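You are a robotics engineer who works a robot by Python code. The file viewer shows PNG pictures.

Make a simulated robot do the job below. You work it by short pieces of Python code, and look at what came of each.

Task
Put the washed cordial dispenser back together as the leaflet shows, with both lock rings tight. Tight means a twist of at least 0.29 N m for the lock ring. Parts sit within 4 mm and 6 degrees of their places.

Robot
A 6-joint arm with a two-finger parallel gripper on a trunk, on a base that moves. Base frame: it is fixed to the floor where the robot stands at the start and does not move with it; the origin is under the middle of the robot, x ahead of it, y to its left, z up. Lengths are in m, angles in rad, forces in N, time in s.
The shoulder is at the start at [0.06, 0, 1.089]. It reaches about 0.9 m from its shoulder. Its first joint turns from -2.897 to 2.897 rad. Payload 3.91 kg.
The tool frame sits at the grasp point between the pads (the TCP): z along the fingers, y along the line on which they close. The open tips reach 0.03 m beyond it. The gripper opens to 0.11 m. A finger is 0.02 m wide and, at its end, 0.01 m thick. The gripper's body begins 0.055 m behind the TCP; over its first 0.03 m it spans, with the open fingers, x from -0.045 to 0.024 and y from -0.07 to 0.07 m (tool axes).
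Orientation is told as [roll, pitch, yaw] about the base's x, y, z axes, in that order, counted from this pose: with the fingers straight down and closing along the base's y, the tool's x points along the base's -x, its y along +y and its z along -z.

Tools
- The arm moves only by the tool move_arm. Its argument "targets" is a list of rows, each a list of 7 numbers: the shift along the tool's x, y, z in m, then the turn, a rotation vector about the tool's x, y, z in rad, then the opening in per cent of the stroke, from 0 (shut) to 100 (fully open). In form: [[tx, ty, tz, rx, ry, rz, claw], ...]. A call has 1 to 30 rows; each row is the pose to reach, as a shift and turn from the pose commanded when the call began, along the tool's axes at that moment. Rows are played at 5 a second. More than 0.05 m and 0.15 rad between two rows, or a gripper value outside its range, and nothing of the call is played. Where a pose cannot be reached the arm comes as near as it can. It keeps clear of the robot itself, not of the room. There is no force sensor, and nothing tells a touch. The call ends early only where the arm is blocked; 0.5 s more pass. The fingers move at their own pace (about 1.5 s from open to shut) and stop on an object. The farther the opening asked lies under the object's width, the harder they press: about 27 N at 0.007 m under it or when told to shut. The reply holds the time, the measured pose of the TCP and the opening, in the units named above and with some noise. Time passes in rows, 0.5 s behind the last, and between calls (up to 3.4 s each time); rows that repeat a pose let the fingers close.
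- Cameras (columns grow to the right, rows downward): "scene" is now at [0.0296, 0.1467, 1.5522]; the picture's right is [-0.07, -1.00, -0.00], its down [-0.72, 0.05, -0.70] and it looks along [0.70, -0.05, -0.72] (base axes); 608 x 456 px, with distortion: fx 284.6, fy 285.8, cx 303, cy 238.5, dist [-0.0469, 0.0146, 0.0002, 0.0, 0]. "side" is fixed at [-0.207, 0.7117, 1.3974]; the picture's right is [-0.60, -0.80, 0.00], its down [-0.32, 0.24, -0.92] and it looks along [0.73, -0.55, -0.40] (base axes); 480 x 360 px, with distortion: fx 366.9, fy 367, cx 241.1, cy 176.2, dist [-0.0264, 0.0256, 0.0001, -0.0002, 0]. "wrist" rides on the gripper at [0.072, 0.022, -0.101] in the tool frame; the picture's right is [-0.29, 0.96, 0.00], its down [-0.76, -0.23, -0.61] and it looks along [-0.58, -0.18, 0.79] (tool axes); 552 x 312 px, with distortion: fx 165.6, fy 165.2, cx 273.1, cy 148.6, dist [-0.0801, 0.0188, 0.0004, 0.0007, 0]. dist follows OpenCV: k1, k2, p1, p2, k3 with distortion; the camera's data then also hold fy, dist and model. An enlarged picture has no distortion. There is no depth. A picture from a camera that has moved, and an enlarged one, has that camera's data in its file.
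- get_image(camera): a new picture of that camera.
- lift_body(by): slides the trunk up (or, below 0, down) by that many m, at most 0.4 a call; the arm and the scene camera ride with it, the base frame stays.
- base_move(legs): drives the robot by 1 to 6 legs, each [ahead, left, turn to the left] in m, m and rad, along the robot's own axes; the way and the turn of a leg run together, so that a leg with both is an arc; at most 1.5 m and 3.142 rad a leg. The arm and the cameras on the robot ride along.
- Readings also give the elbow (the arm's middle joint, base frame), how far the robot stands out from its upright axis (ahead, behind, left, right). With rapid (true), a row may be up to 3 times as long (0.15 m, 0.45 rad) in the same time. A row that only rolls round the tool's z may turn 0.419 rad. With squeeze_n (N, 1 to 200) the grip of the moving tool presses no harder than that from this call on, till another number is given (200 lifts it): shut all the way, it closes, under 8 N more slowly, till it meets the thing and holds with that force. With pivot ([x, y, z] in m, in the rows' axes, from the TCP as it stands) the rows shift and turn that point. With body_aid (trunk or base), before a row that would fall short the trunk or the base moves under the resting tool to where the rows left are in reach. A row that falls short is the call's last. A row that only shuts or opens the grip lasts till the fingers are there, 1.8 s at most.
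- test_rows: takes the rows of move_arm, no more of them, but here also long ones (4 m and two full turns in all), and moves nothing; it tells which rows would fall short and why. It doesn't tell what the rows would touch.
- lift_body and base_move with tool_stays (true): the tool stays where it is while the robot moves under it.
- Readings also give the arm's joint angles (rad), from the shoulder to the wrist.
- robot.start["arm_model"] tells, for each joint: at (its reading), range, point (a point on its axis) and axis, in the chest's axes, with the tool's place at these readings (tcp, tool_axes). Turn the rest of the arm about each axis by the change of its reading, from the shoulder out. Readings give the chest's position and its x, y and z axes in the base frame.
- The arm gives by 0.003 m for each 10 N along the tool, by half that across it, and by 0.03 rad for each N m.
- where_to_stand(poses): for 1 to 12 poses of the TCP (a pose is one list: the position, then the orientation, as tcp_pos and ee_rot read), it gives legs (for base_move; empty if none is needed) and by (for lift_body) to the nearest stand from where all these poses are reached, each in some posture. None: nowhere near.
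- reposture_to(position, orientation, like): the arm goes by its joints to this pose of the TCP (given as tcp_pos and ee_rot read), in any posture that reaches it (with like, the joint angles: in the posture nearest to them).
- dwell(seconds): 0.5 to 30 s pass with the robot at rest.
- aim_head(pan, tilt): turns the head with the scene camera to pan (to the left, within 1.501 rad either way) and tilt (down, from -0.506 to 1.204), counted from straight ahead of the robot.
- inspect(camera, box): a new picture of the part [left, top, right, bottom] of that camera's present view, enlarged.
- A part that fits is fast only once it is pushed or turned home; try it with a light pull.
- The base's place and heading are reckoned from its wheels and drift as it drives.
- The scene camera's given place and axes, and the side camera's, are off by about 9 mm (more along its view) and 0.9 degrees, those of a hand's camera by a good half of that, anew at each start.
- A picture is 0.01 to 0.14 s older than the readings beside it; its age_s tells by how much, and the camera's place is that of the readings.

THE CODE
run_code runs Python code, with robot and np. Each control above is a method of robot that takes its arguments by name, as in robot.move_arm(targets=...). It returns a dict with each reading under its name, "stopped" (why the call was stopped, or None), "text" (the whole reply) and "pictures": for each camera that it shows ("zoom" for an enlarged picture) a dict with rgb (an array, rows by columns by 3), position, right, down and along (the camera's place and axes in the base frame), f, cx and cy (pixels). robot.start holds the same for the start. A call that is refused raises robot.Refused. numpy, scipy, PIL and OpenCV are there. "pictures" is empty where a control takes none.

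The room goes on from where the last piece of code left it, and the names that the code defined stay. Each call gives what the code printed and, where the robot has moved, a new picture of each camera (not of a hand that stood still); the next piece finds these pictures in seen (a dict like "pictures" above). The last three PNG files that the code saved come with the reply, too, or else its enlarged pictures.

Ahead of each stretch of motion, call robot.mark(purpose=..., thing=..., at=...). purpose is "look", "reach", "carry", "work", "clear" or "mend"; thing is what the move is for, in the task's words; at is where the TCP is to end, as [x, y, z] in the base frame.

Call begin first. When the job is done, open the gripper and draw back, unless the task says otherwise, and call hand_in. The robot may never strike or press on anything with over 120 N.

Request:
begin()

```text
The code runs in /workdir/runs/start0.
time_s: 0.0
tcp_pos: [0.2968, -0.3317, 1.1601]
ee_rot: [0.001, -0.001, 0.001]
opening: 0.11
joint angles: [0.951, 0.3, 0.0, 1.422, 0.0, 1.421, -0.951]
elbow: [0.1057, -0.0658, 1.4447]
trunk travel left (down, up): [-0.529, 0.061]
robot x, y, heading: [-0.001, 0.0005, -0.001]
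stands out: [0.35, 0.296, 0.296, 0.401]
chest position: [0.0001, -0.0008, 1.0887]
chest axes: [[1.0, 0.0, -0.0002], [0.0, 1.0, 0.0002], [0.0002, -0.0002, 1.0]]
head pan, tilt: [-0.065, 0.799]
at 0 s; pictures: scene, wrist, side
```

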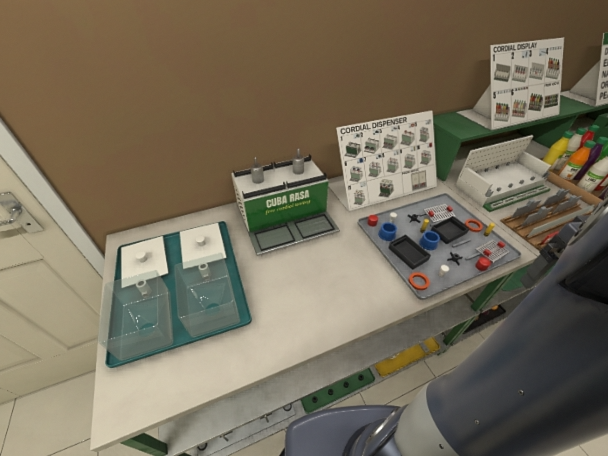

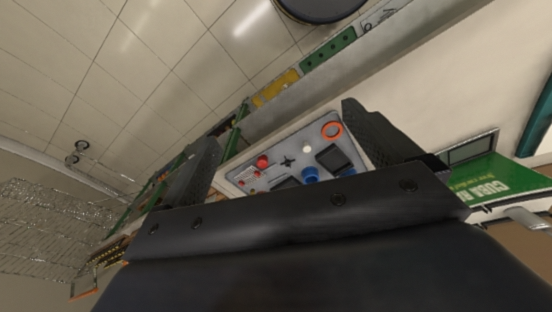

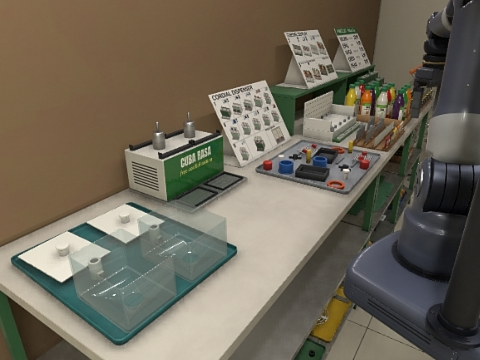

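```python
from PIL import Image
import json
print({k:v for k,v in robot.start.items() if k not in('pictures','text')})
def zoom(cam,box,name=None):
    r=robot.inspect(camera=cam,box=box)
    p=r['pictures']['zoom']
    if name: Image.fromarray(p['rgb']).save(name)
    return p
p=zoom('scene',[330,105,445,215],'leaf.png'); print(p['rgb'].shape,{k:v for k,v in p.items() if k!='rgb'})
p=zoom('scene',[350,185,530,305],'tray.png')
p=zoom('scene',[220,140,350,260],'base.png')
```

```text
{'stopped': None, 'time_s': 0.0, 'tcp_pos': [0.2968, -0.3317, 1.1601], 'ee_rot': [0.001, -0.001, 0.001], 'opening': 0.11, 'joint angles': [0.951, 0.3, 0.0, 1.422, 0.0, 1.421, -0.951], 'elbow': [0.1057, -0.0658, 1.4447], 'trunk travel left (down, up)': [-0.529, 0.061], 'robot x, y, heading': [-0.001, 0.0005, -0.001], 'stands out': [0.35, 0.296, 0.296, 0.401], 'chest position': [0.0001, -0.0008, 1.0887], 'chest axes': [[1.0, 0.0, -0.0002], [0.0, 1.0, 0.0002], [0.0002, -0.0002, 1.0]], 'head pan, tilt': [-0.065, 0.799], 'arm_model': {'at': [0.95086, 0.29967, 0.0, 1.42192, 0.0, 1.42, -0.95086], 'range': [[-2.86234, 2.86234], [-1.46608, 2.05949], [0.0, 0.0], [0.03491, 2.6529], [-2.86234, 2.86234], [-2.00713, 2.00713], [-3.00197, 3.00197]], 'point': [[0.0598, 0.0002, -0.1655], [0.0598, 0.0002, 0.0002], [0.0785, -0.026, 0.1045], [0.1055, -0.0639, 0.3568], [0.1647, -0.1467, 0.311], [0.2959, -0.3306, 0.2768], [0.2959, -0.3306, 0.2068]], 'axis': [[0.0002, -0.0002, -1.0], [0.8139, 0.581, 0.0], [0.0, 0.0, 0.0], [0.8139, 0.581, 0.0], [0.5744, -0.8047, -0.1499], [0.8139, 0.581, -0.0001], [0.0001, -0.0003, -1.0]], 'slides': [False, False, False, False, False, False, False], 'tcp': [0.2959, -0.3306, 0.0718], 'tool_axes': [[-1.0, -0.0001, -0.0001], [-0.0001, 1.0, -0.0003], [0.0001, -0.0003, -1.0]]}}
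(454, 608, 3) {'position': array([0.0296, 0.1467, 1.5522]), 'right': array([-6.530e-02, -9.979e-01, -2.000e-04]), 'down': array([-0.7157,  0.047 , -0.6968]), 'along': array([ 0.6953, -0.0454, -0.7173]), 'f': 1152.1, 'cx': -43.9, 'cy': 549.0, 'age_s': 0.095}
at 0 s; pictures: leaf.png, tray.png, base.png
```

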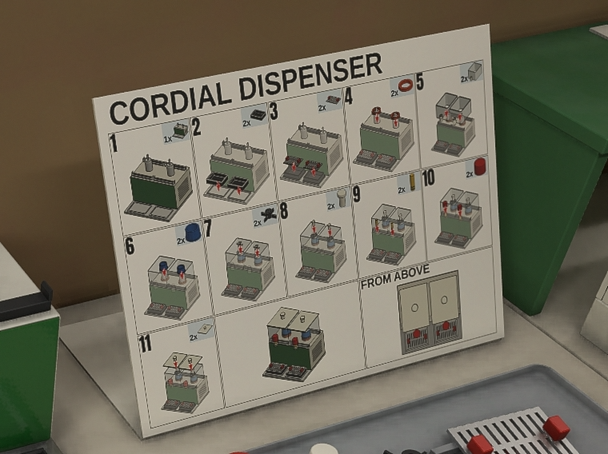

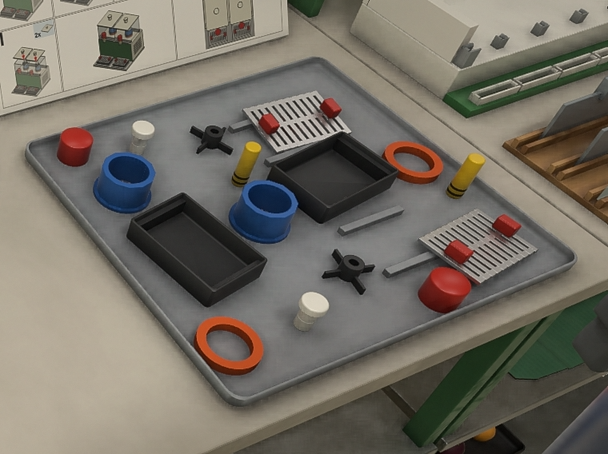

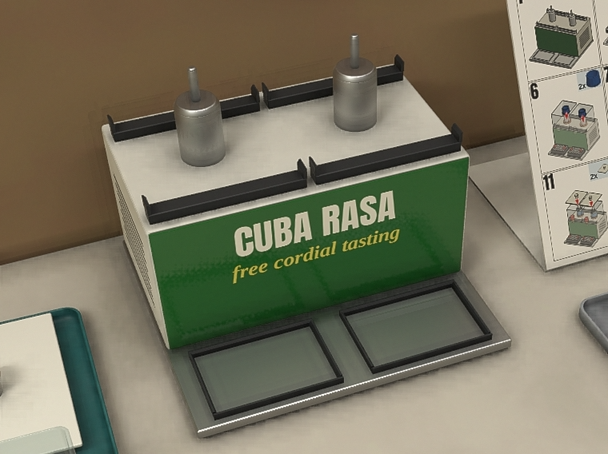

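```python
def zz(cam,box,name=None,scale=1):
    r=robot.inspect(camera=cam,box=box)
    p=r['pictures']['zoom']
    if name:
        im=Image.fromarray(p['rgb'])
        if scale!=1: im=im.resize((int(im.width*scale),int(im.height*scale)),Image.LANCZOS)
        im.save(name)
    return p
p=zz('scene',[335,120,395,165],'l1.png',2); print(p['f'])
p=zz('scene',[380,112,440,157],'l2.png',2)
p=zz('scene',[338,150,398,195],'l3.png',2)
```

```text
2805.8
at 0 s; pictures: l1.png, l2.png, l3.png
```

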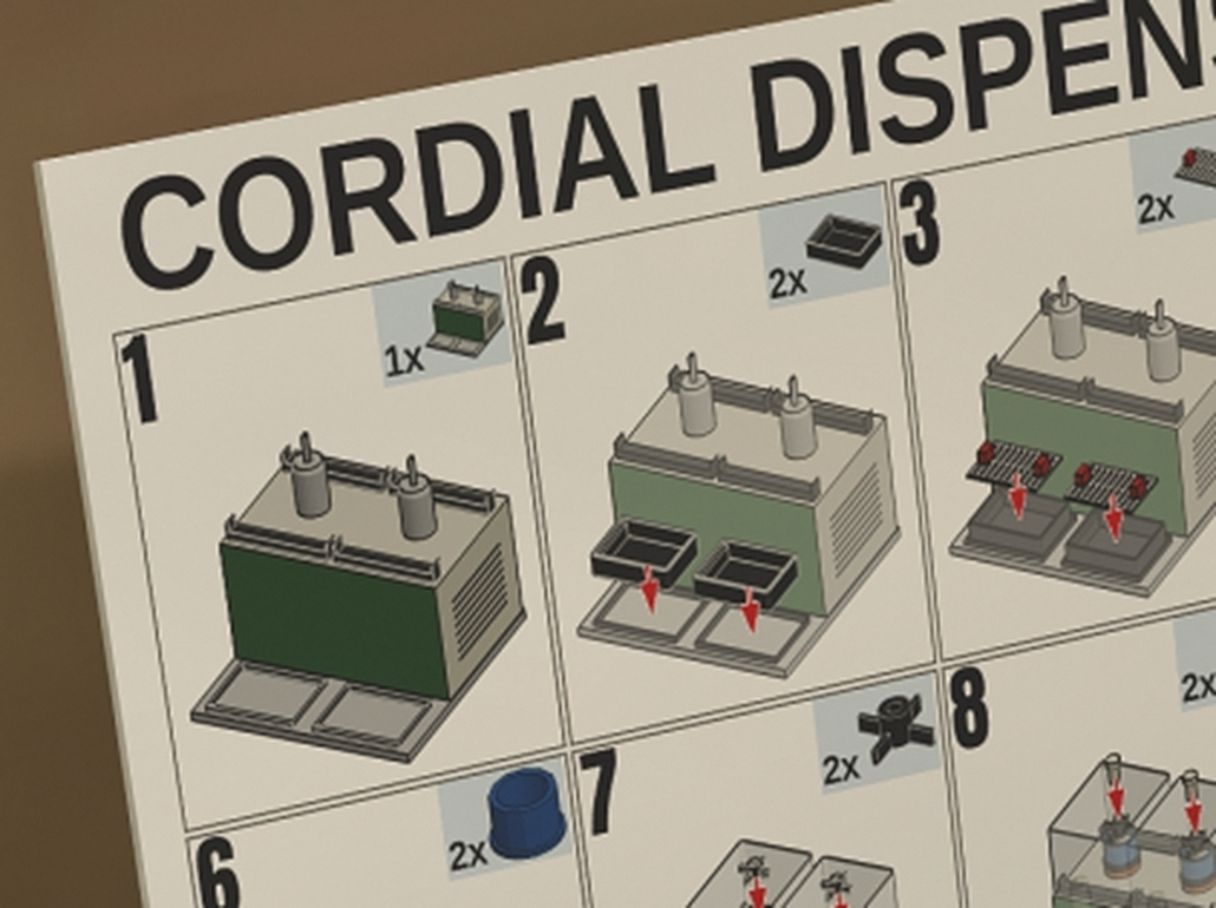

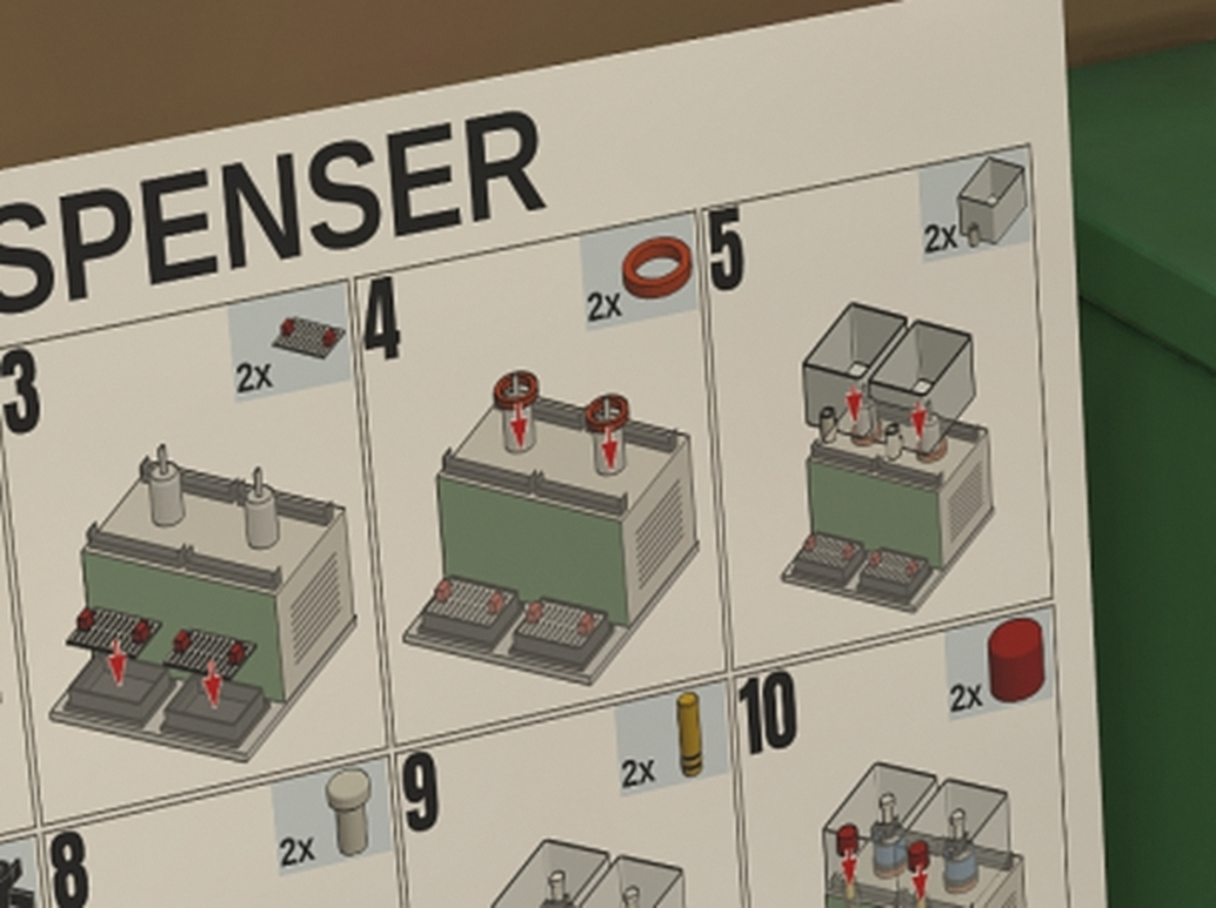

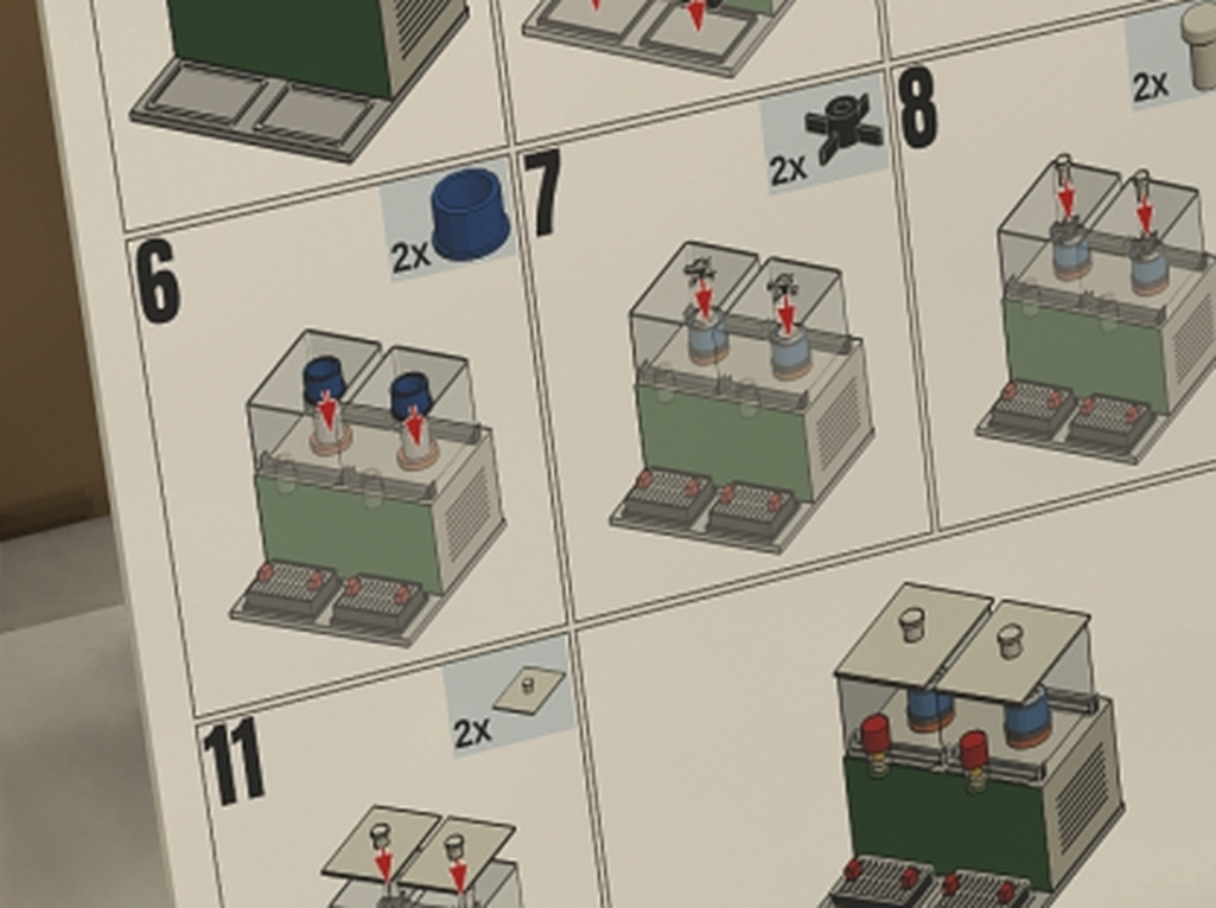

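```python
p=zz('scene',[380,140,440,185],'l1.png',2); print(p['f'])
p=zz('scene',[340,170,400,215],'l2.png',2)
p=zz('scene',[385,160,445,205],'l3.png',2)
```

```text
2801.0
at 0 s; pictures: l1.png, l2.png, l3.png
```

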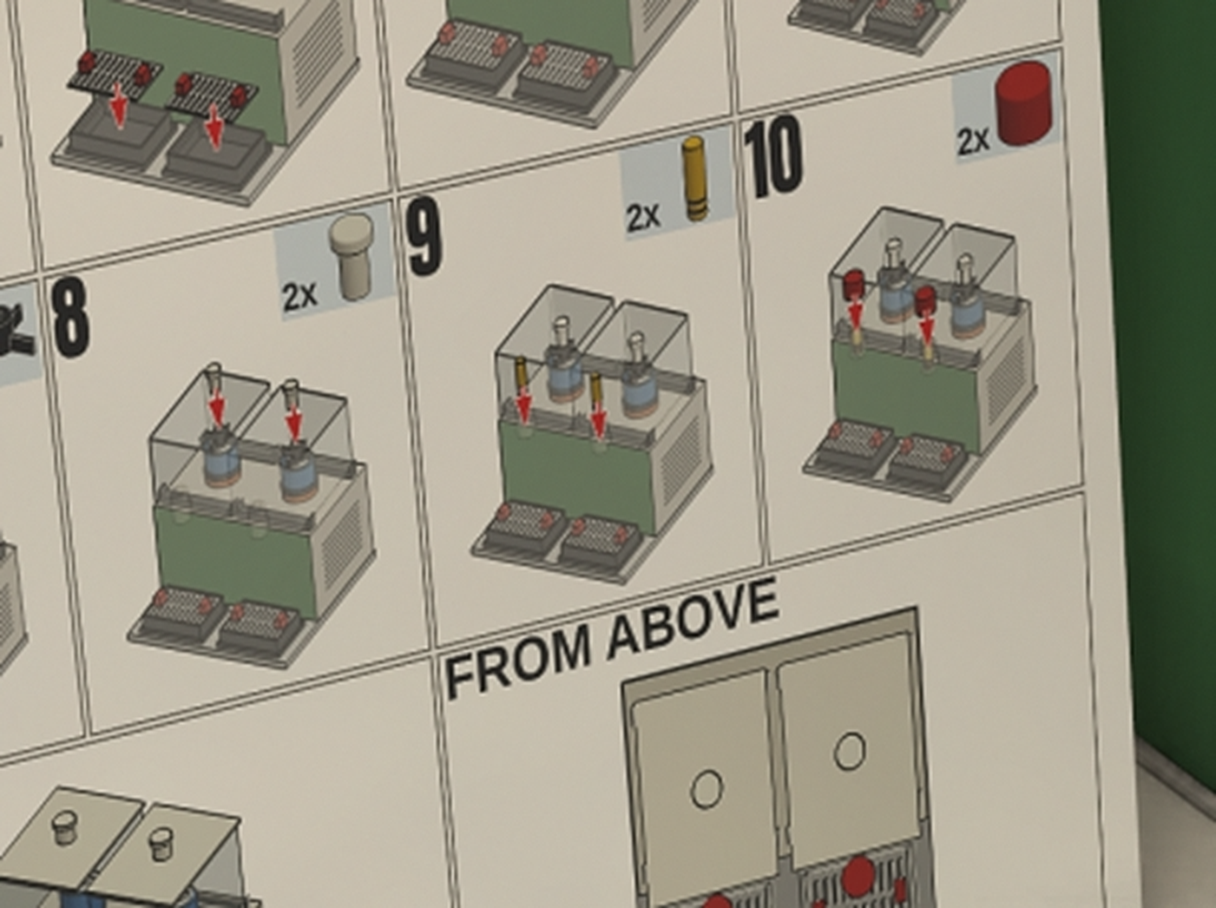

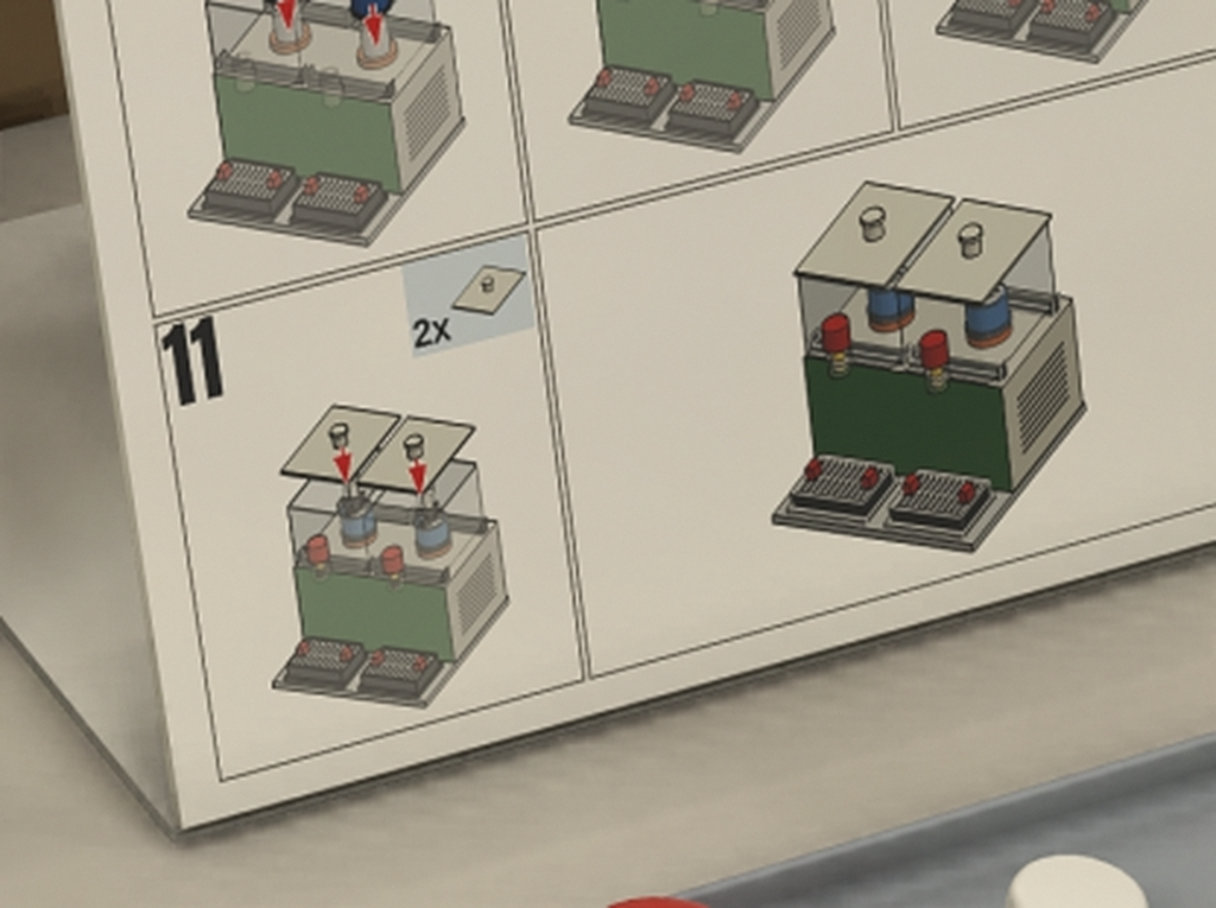

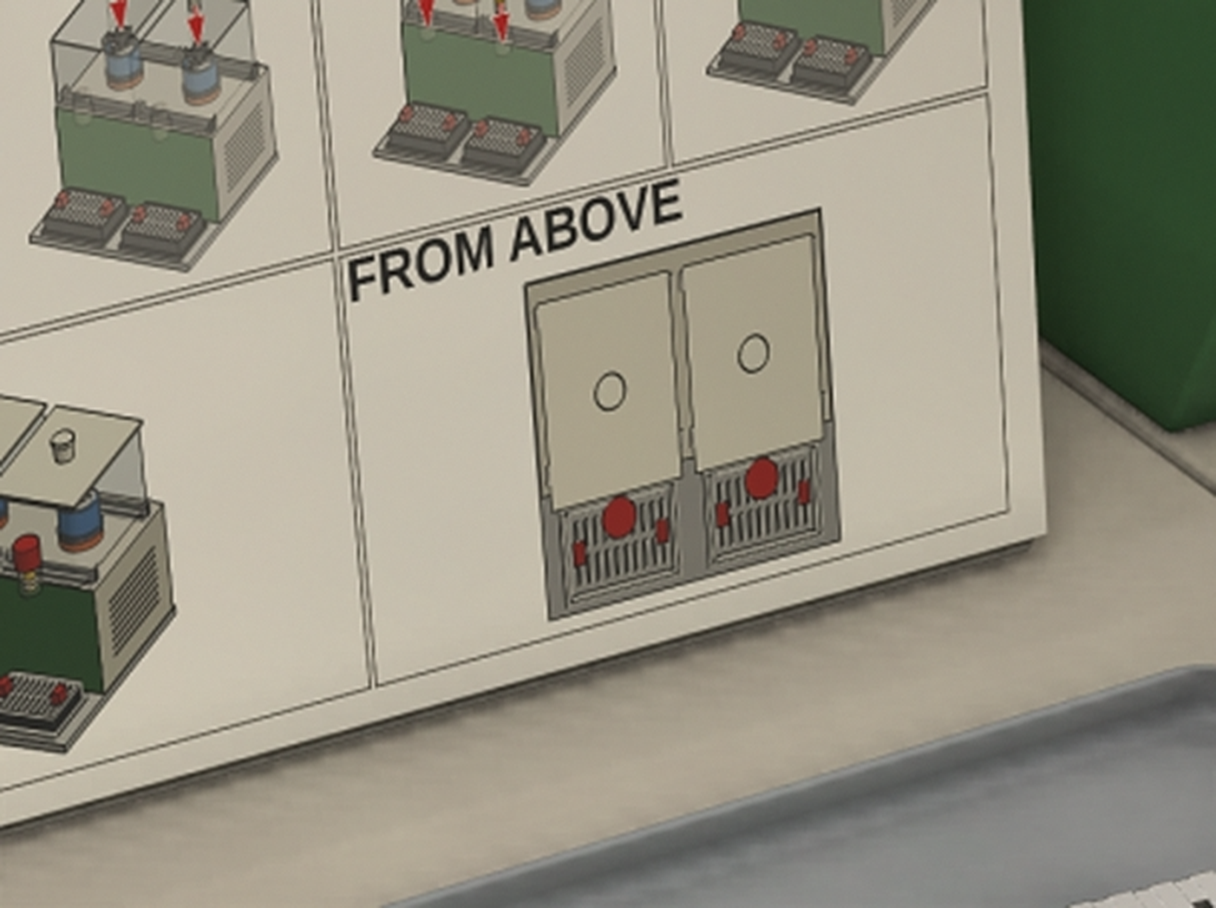

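```python
p=zz('scene',[90,215,270,370],'l1.png',2); print(p['f'])
p=zz('side',[0,190,250,350],'l2.png',2)
p=zz('side',[245,125,395,200],'l3.png',2)
```

```text
814.5
at 0 s; pictures: l1.png, l2.png, l3.png
```

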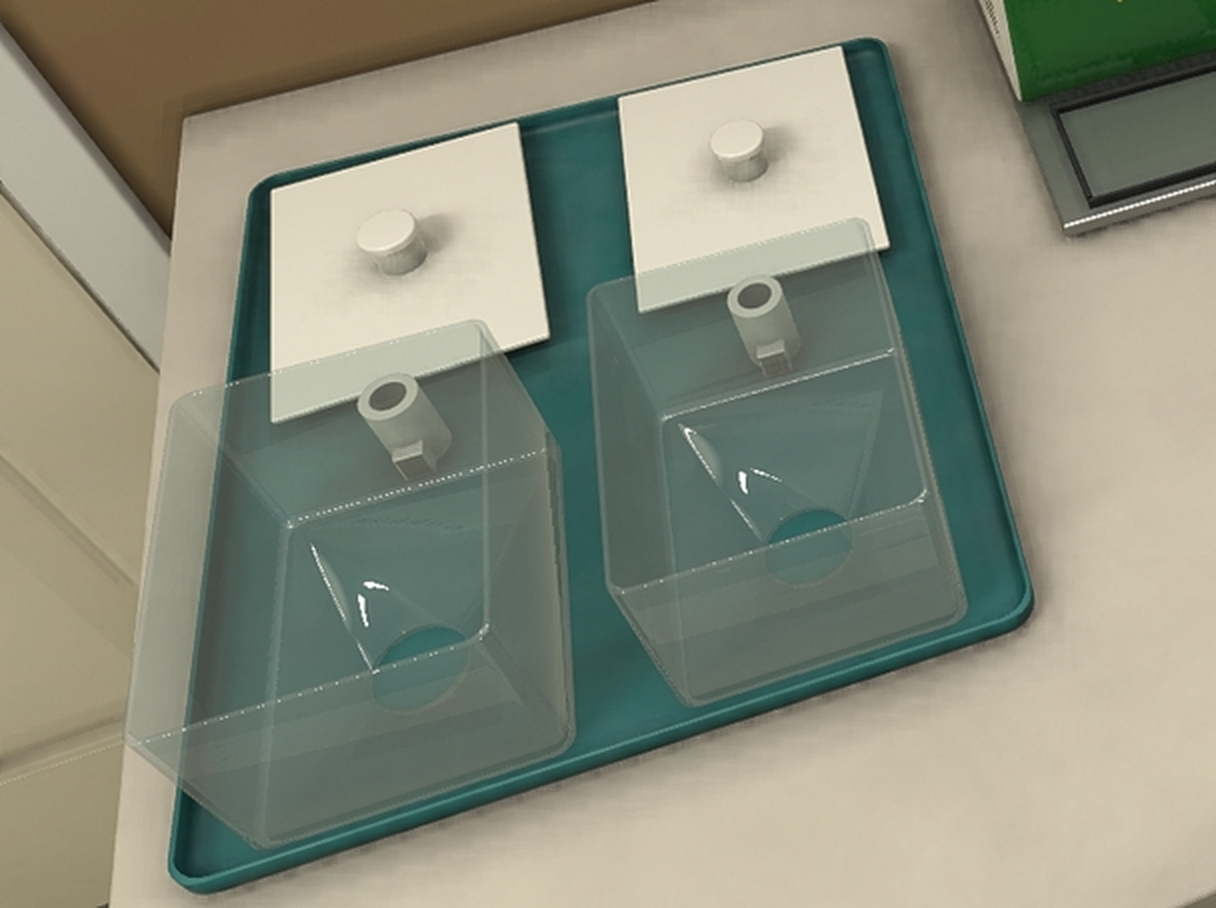

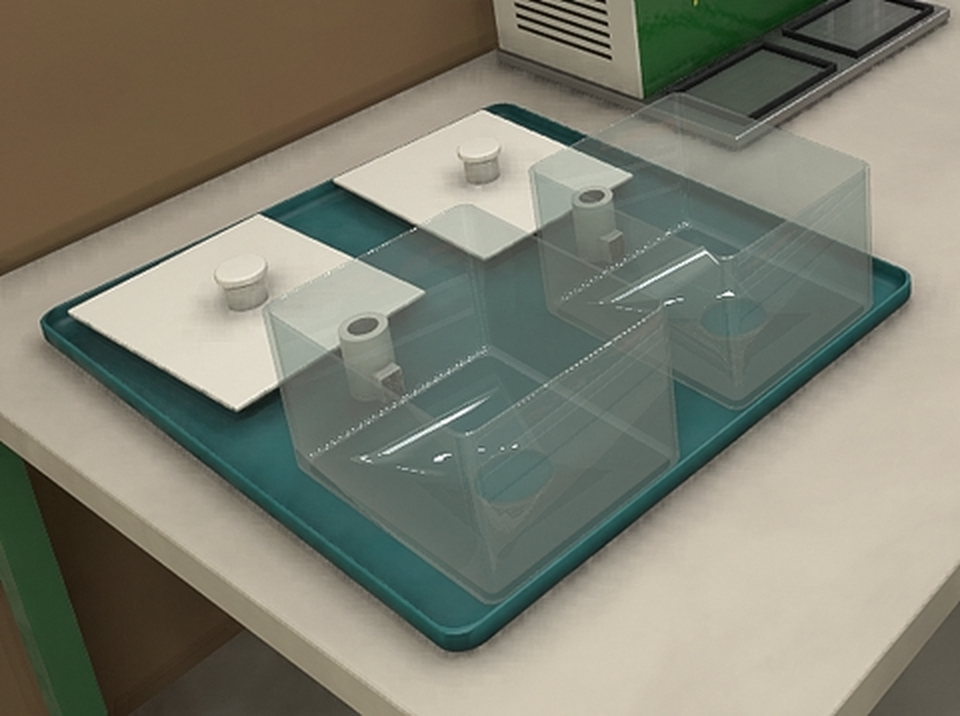

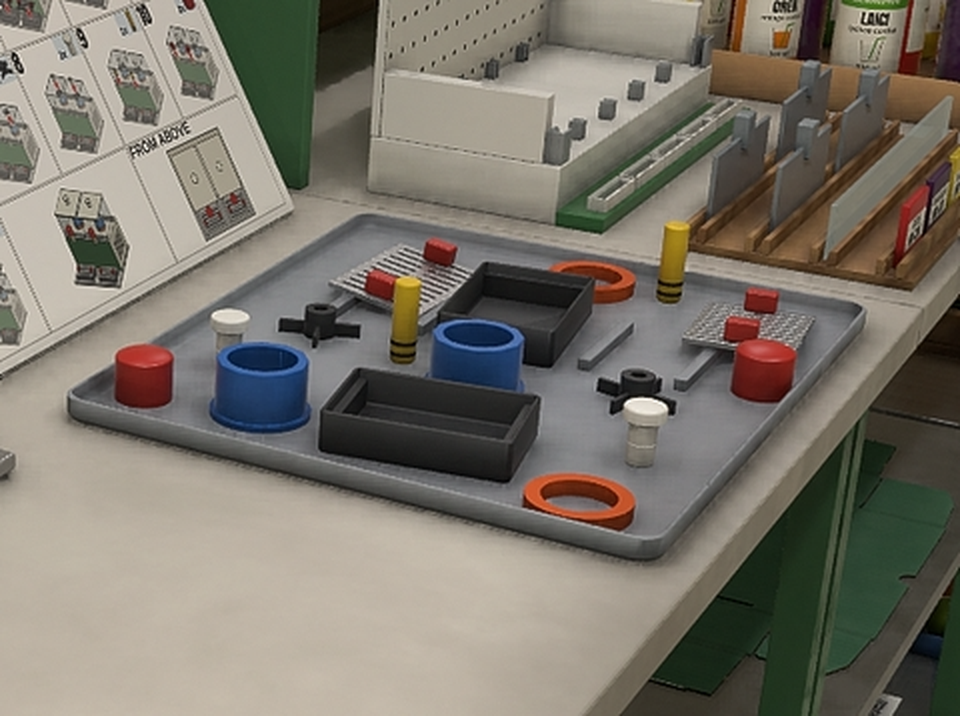

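```python
p=zz('scene',[440,215,520,275],'l1.png',2); print(p['f'])
p=zz('scene',[400,195,480,255],'l2.png',2)
p=zz('scene',[360,205,440,265],'l3.png',2)
```

```text
2065.6
at 0 s; pictures: l1.png, l2.png, l3.png
```

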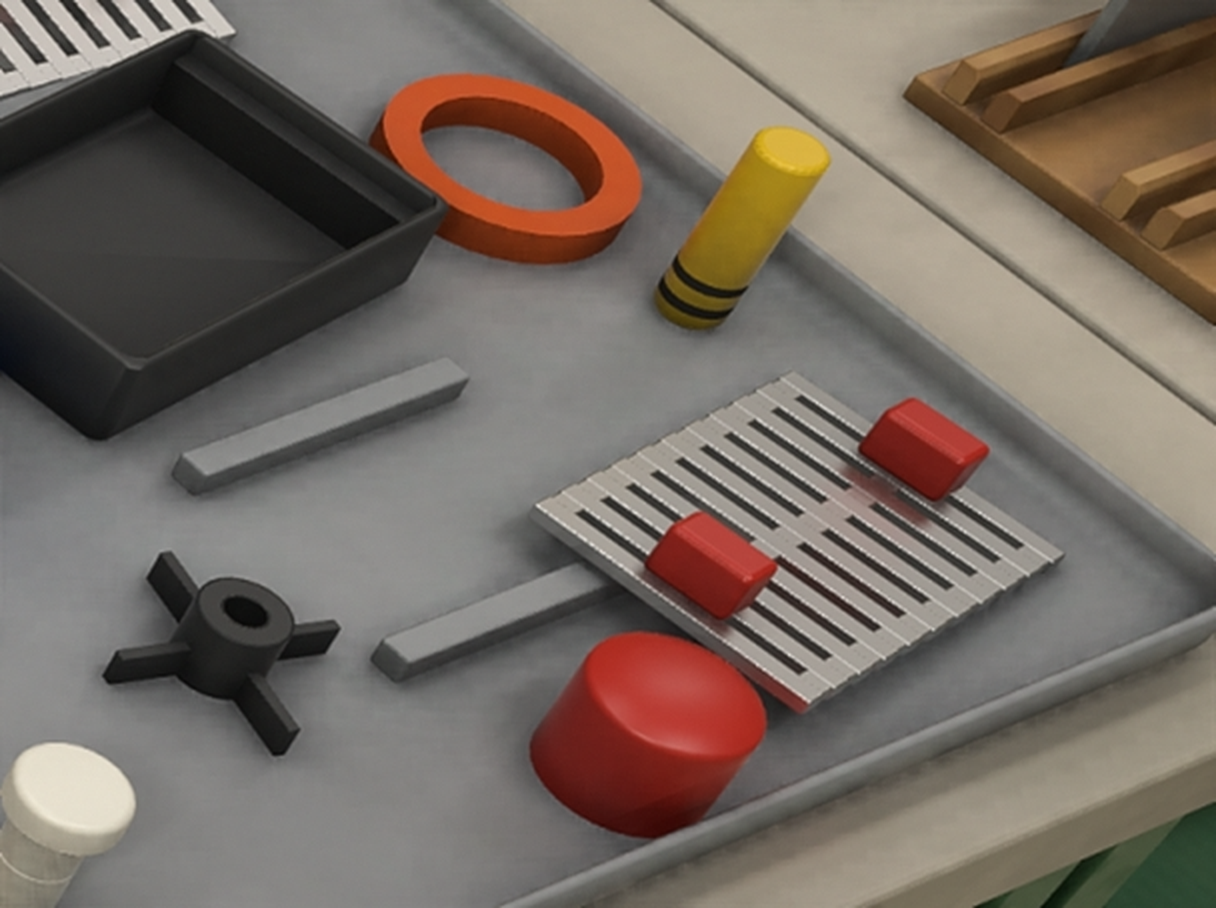

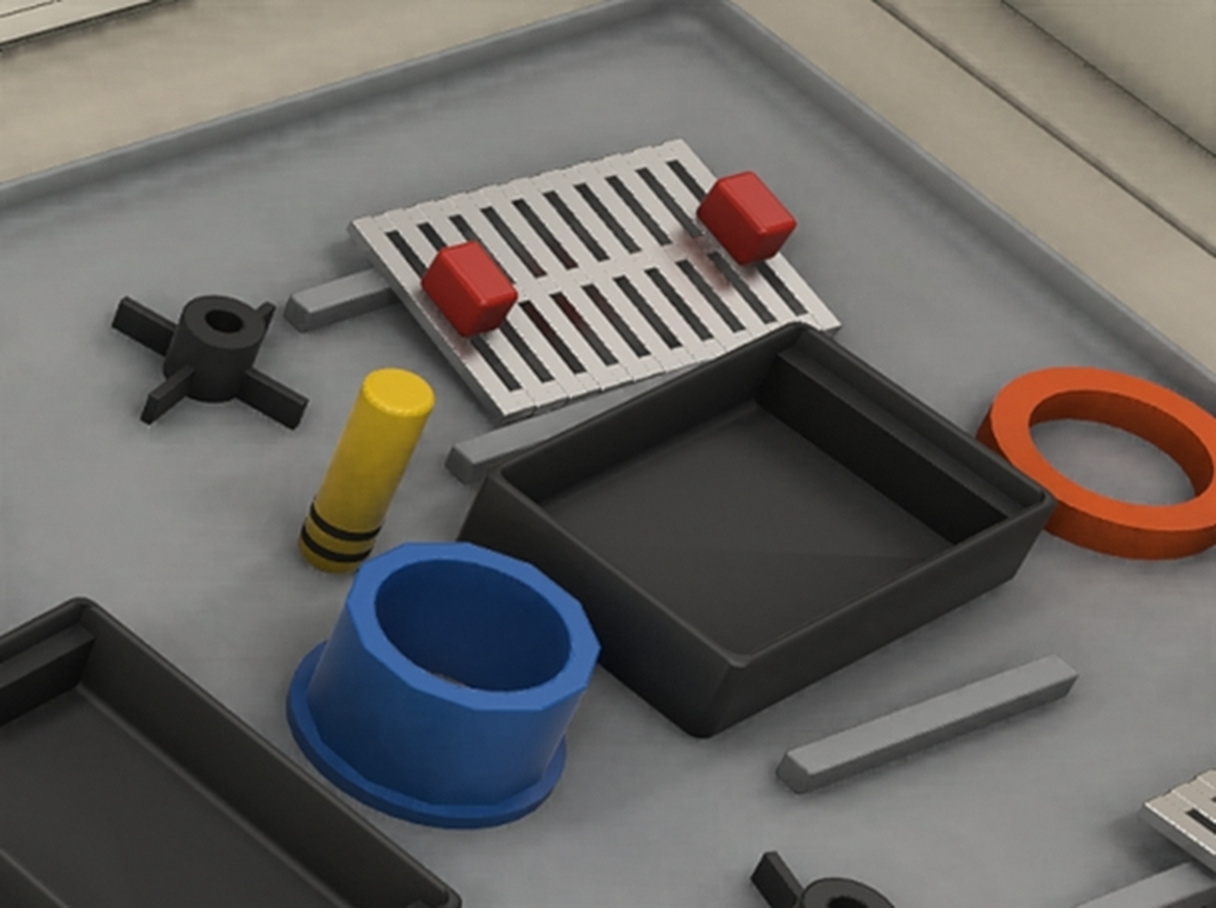

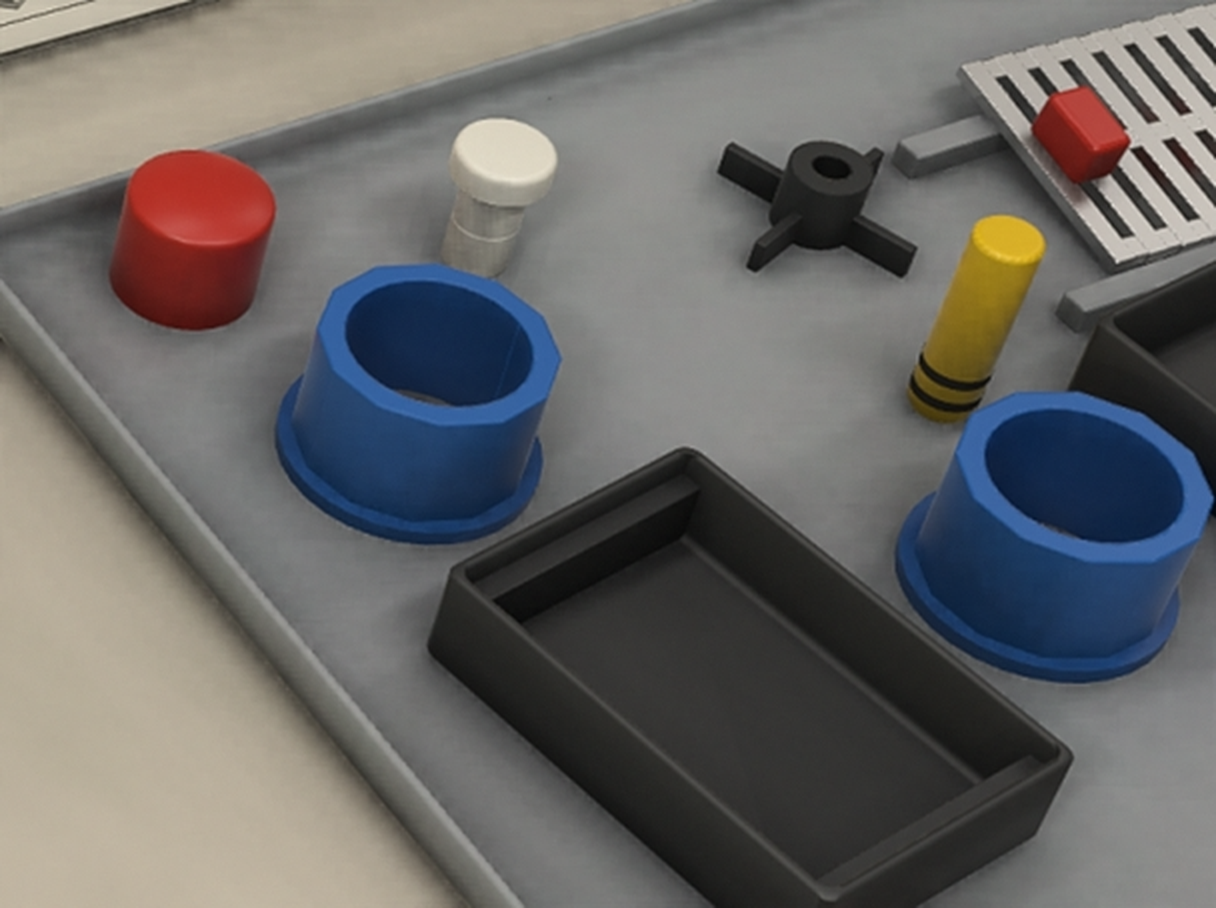

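```python
import cv2, pickle, os
from scipy.spatial.transform import Rotation as Rot
from scipy.optimize import least_squares
from PIL import ImageDraw
np.set_printoptions(precision=4,suppress=True,linewidth=160)
print({k:(v if k!='rgb' else v.shape) for k,v in robot.start['pictures']['scene'].items()})
print({k:(v if k!='rgb' else v.shape) for k,v in robot.start['pictures']['wrist'].items()})
print({k:(v if k!='rgb' else v.shape) for k,v in robot.start['pictures']['side'].items()})
PICS={}
def Z(name,cam,box,scale=2,save=True):
    r=robot.inspect(camera=cam,box=box)
    p=dict(r['pictures']['zoom']); p['cam']=cam; p['scale']=scale; p['box']=box
    p['read']={k:v for k,v in r.items() if k not in('pictures','text')}
    PICS[name]=p
    if save:
        im=Image.fromarray(p['rgb']); im=im.resize((int(im.width*scale),int(im.height*scale)),Image.BICUBIC); im.save(name+'.png')
    return p
p=Z('s_base','scene',[225,140,345,260]); print(p['read'])
p=Z('d_base','side',[115,110,255,215])
```

```text
{'position': array([0.0296, 0.1467, 1.5522]), 'right': array([-0.0653, -0.9979, -0.0002]), 'down': array([-0.7157,  0.047 , -0.6968]), 'along': array([ 0.6953, -0.0454, -0.7173]), 'f': 284.6, 'cx': 303.0, 'cy': 238.5, 'fy': 285.8, 'dist': array([-0.0469,  0.0146,  0.0002,  0.    ,  0.    ]), 'model': 'radial', 'age_s': 0.095, 'rgb': (456, 608, 3)}
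{'position': array([ 0.2248, -0.3097,  1.2628]), 'right': array([ 0.2903,  0.9569, -0.    ]), 'down': array([ 0.7596, -0.2304,  0.6082]), 'along': array([ 0.5819, -0.1767, -0.7938]), 'f': 165.6, 'cx': 273.1, 'cy': 148.6, 'fy': 165.2, 'dist': array([-0.0801,  0.0188,  0.0004,  0.0007,  0.    ]), 'model': 'radial', 'age_s': 0.105, 'rgb': (312, 552, 3)}
{'position': array([-0.207 ,  0.7117,  1.3974]), 'right': array([-0.601 , -0.7993,  0.    ]), 'down': array([-0.3176,  0.2389, -0.9176]), 'along': array([ 0.7334, -0.5515, -0.3974]), 'f': 366.9, 'cx': 241.1, 'cy': 176.2, 'fy': 367.0, 'dist': array([-0.0264,  0.0256,  0.0001, -0.0002,  0.    ]), 'model': 'radial', 'age_s': 0.098, 'rgb': (360, 480, 3)}
{'stopped': None, '3.77 times; it has an f, cx and cy of its own': ''}
at 0 s; pictures: s_base.png, d_base.png
```

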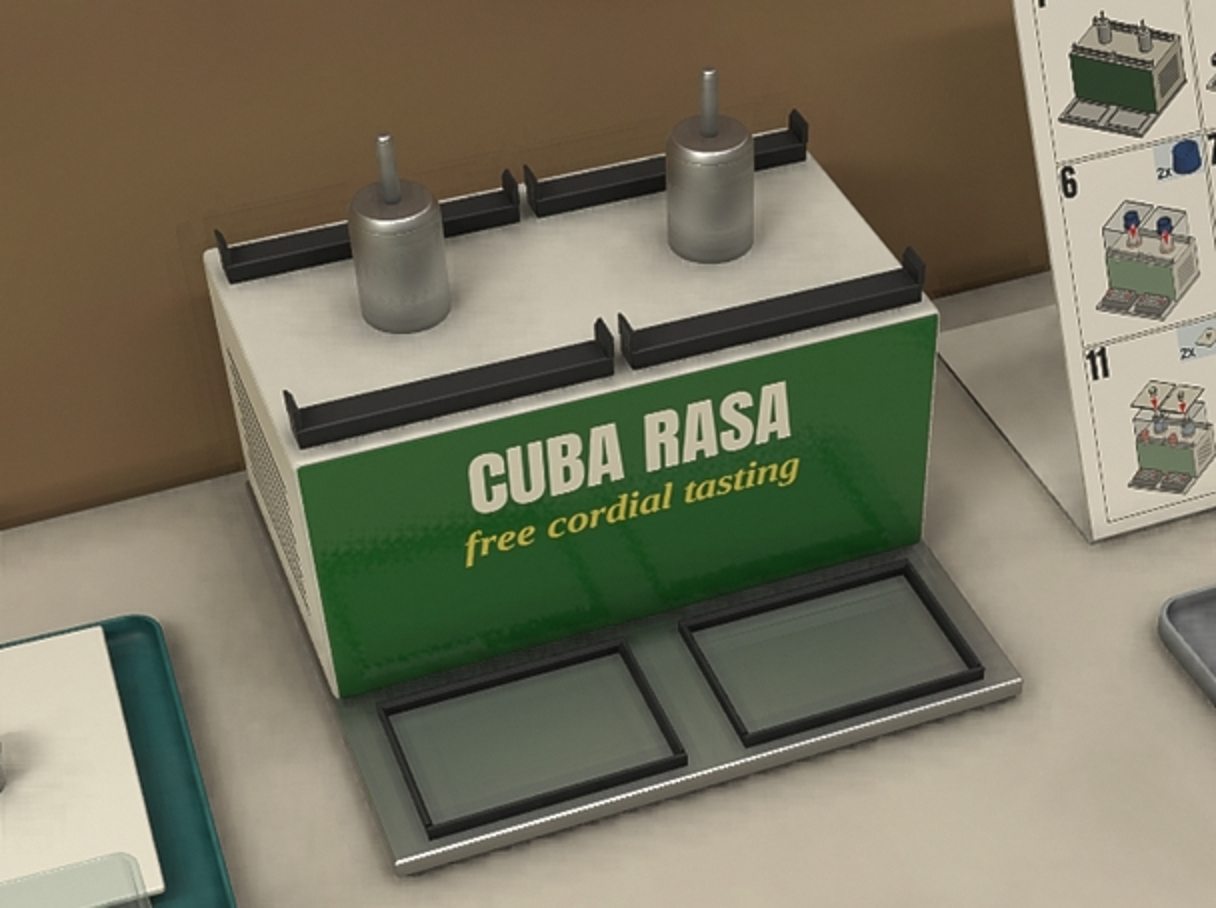

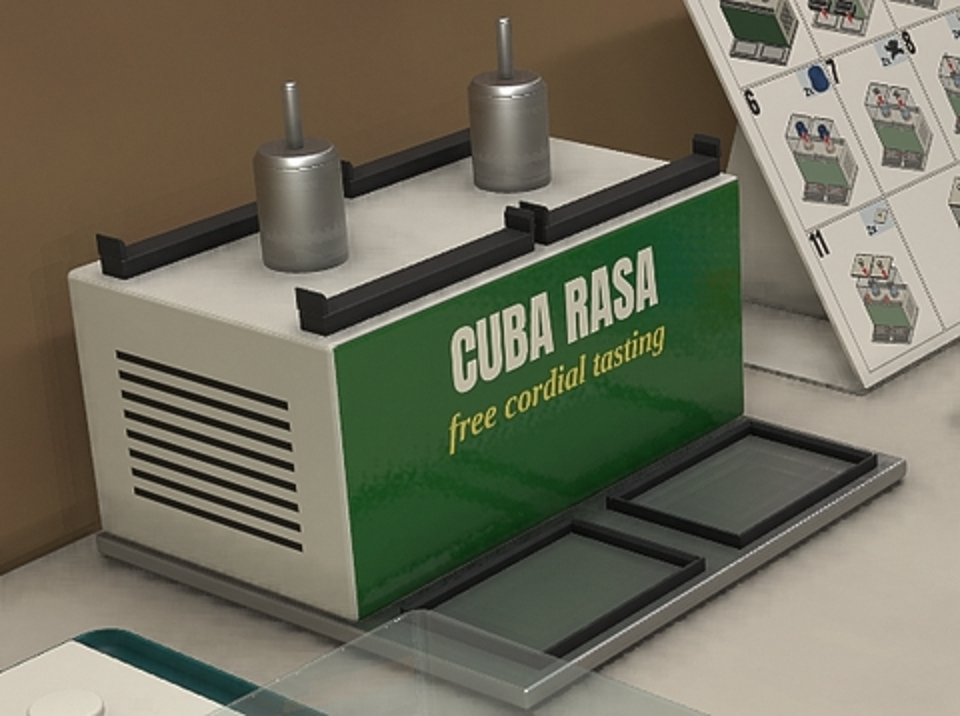

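```python
def camR(p): return np.array([p['right'],p['down'],p['along']]).T
def orth(R):
    u,s,vt=np.linalg.svd(R); return u@vt
def ray0(name,uv):
    p=PICS[name]; s=p['scale']
    u=(uv[0]+0.5)/s-0.5; v=(uv[1]+0.5)/s-0.5
    d=np.array([(u-p['cx'])/p['f'],(v-p['cy'])/p['f'],1.]); d=orth(camR(p))@d
    return np.array(p['position']),d/np.linalg.norm(d)
def tri(rays):
    A=np.zeros((3,3));b=np.zeros(3)
    for o,d in rays:
        M=np.eye(3)-np.outer(d,d);A+=M;b+=M@o
    x=np.linalg.solve(A,b)
    return x,[float(np.round(1000*np.linalg.norm(np.cross(x-o,d)),1)) for o,d in rays]
def onz(r,z):
    o,d=r; return o+d*(z-o[2])/d[2]
pts={'shaftL':((385,138),(291,85)),'shaftR':((710,71),(504,20)),'greenTL':((301,466),(333,349)),'greenTR':((938,315),(738,180)),'greenBL':((340,697),(359,620)),'greenBR':((921,541),(744,415)),
'plateFL':((397,864),(527,693)),'plateFR':((1021,682),(905,461)),'leafBL':((1092,541),(865,388))}
for k,(a,b) in pts.items(): print(k,*tri([ray0('s_base',a),ray0('d_base',b)]))
```

```text
shaftL [0.8449 0.2463 1.0918] [5.2, 5.2]
shaftR [0.8907 0.1085 1.0929] [5.6, 5.6]
greenTL [0.7384 0.2852 1.0045] [4.5, 4.5]
greenTR [0.8252 0.0122 1.0077] [5.8, 5.8]
greenBL [0.7346 0.2863 0.875 ] [4.0, 4.0]
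greenBR [0.825  0.0118 0.8763] [5.1, 5.1]
plateFL [0.6354 0.2563 0.8714] [3.9, 3.9]
plateFR [ 0.7255 -0.0215  0.8752] [5.4, 5.4]
leafBL [ 0.8276 -0.0728  0.8702] [5.9, 5.9]
at 0 s; pictures: none, as the robot has not moved
```

```python
def addfull(name,cam,p=None):
    if p is None: p=robot.get_image(camera=cam)['pictures'][cam]
    p=dict(p); K=np.array([[p['f'],0,p['cx']],[0,p['fy'],p['cy']],[0,0,1]])
    p['K']=K; p['cam']=cam; p['scale']=1; PICS[name]=p; return p
def rayfull(name,uv):
    p=PICS[name]
    n=cv2.undistortPointsIter(np.array([[uv]],float),p['K'],np.array(p['dist']),None,None,(3,50,1e-9))[0,0]
    d=orth(camR(p))@np.array([n[0],n[1],1]); return np.array(p['position']),d/np.linalg.norm(d)
addfull('S0','scene',robot.start['pictures']['scene'])
yaw=np.radians(17.6); n=np.array([np.cos(yaw),np.sin(yaw),0]); l=np.array([-np.sin(yaw),np.cos(yaw),0])
for k,uv,z in [('tabFL',(91,449),.86),('tabFR',(540,257),.86),('tabBL',(107,235),.86),('tray1',(421,298),.87),('tray2',(523,255),.87),('tray3',(443,194),.87),('tray4',(358,221),.87),('teal1',(108,367),.87),('teal2',(251,320),.87),('teal3',(224,221),.87),('teal4',(118,246),.87),('shaftL',(254.5,158),1.092),('shaftR',(298.5,149),1.092),('bowlL',(138,312),.87),('bowlR',(205,300),.87),('lidL',(142,256),.90),('lidR',(201,240),.90),('robotbase',(330,406),0.9)]:
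    x=onz(rayfull('S0',uv),z); print(k,x,'depth',round(x@n,3),'left',round(x@l,3))
print(robot.start['text'])
```

```text
tabFL [0.1404 0.5683 0.86  ] depth 0.306 left 0.499
tabFR [ 0.5661 -0.6654  0.86  ] depth 0.338 left -0.805
tabBL [0.7627 0.7867 0.86  ] depth 0.965 left 0.519
tray1 [ 0.4384 -0.2112  0.87  ] depth 0.354 left -0.334
tray2 [ 0.5704 -0.6022  0.87  ] depth 0.362 left -0.747
tray3 [ 0.9005 -0.4703  0.87  ] depth 0.716 left -0.721
tray4 [ 0.7644 -0.0975  0.87  ] depth 0.699 left -0.324
teal1 [0.2996 0.5921 0.87  ] depth 0.465 left 0.474
teal2 [0.4032 0.2593 0.87  ] depth 0.463 left 0.125
teal3 [0.7959 0.3791 0.87  ] depth 0.873 left 0.121
teal4 [0.6968 0.7181 0.87  ] depth 0.881 left 0.474
shaftL [0.8343 0.246  1.092 ] depth 0.87 left -0.018
shaftR [0.8811 0.1058 1.092 ] depth 0.872 left -0.166
bowlL [0.4443 0.568  0.87  ] depth 0.595 left 0.407
bowlR [0.4718 0.391  0.87  ] depth 0.568 left 0.23
lidL [0.62   0.6013 0.9   ] depth 0.773 left 0.386
lidR [0.6766 0.4313 0.9   ] depth 0.775 left 0.207
robotbase [0.1813 0.0813 0.9   ] depth 0.197 left 0.023
time_s: 0.0
tcp_pos: [0.2968, -0.3317, 1.1601]
ee_rot: [0.001, -0.001, 0.001]
opening: 0.11
joint angles: [0.951, 0.3, 0.0, 1.422, 0.0, 1.421, -0.951]
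elbow: [0.1057, -0.0658, 1.4447]
trunk travel left (down, up): [-0.529, 0.061]
robot x, y, heading: [-0.001, 0.0005, -0.001]
stands out: [0.35, 0.296, 0.296, 0.401]
chest position: [0.0001, -0.0008, 1.0887]
chest axes: [[1.0, 0.0, -0.0002], [0.0, 1.0, 0.0002], [0.0002, -0.0002, 1.0]]
head pan, tilt: [-0.065, 0.799]
at 0 s; pictures: none, as the robot has not moved
```

```python
Z('s_under','scene',[90,300,520,456],2)
Z('d_under','side',[240,180,480,360],2)
Z('w_under','wrist',[170,0,450,160],2)
for P in ([[0.845,0.246,1.06,0,0,0.307],[0.89,0.108,1.06,0,0,0.307]],[[0.845,0.246,1.2,0,0,0.307],[0.89,0.108,1.2,0,0,0.307],[0.845,0.246,1.04,0,0,0.307],[0.89,0.108,1.04,0,0,0.307]]):
    try:
        r=robot.where_to_stand(poses=P); print(r['text'])
    except Exception as e: print('ERR',e)
```

```text
legs: None
by: None
legs: None
by: None
at 0 s; pictures: scene, wrist, side, s_under.png, d_under.png, w_under.png
```

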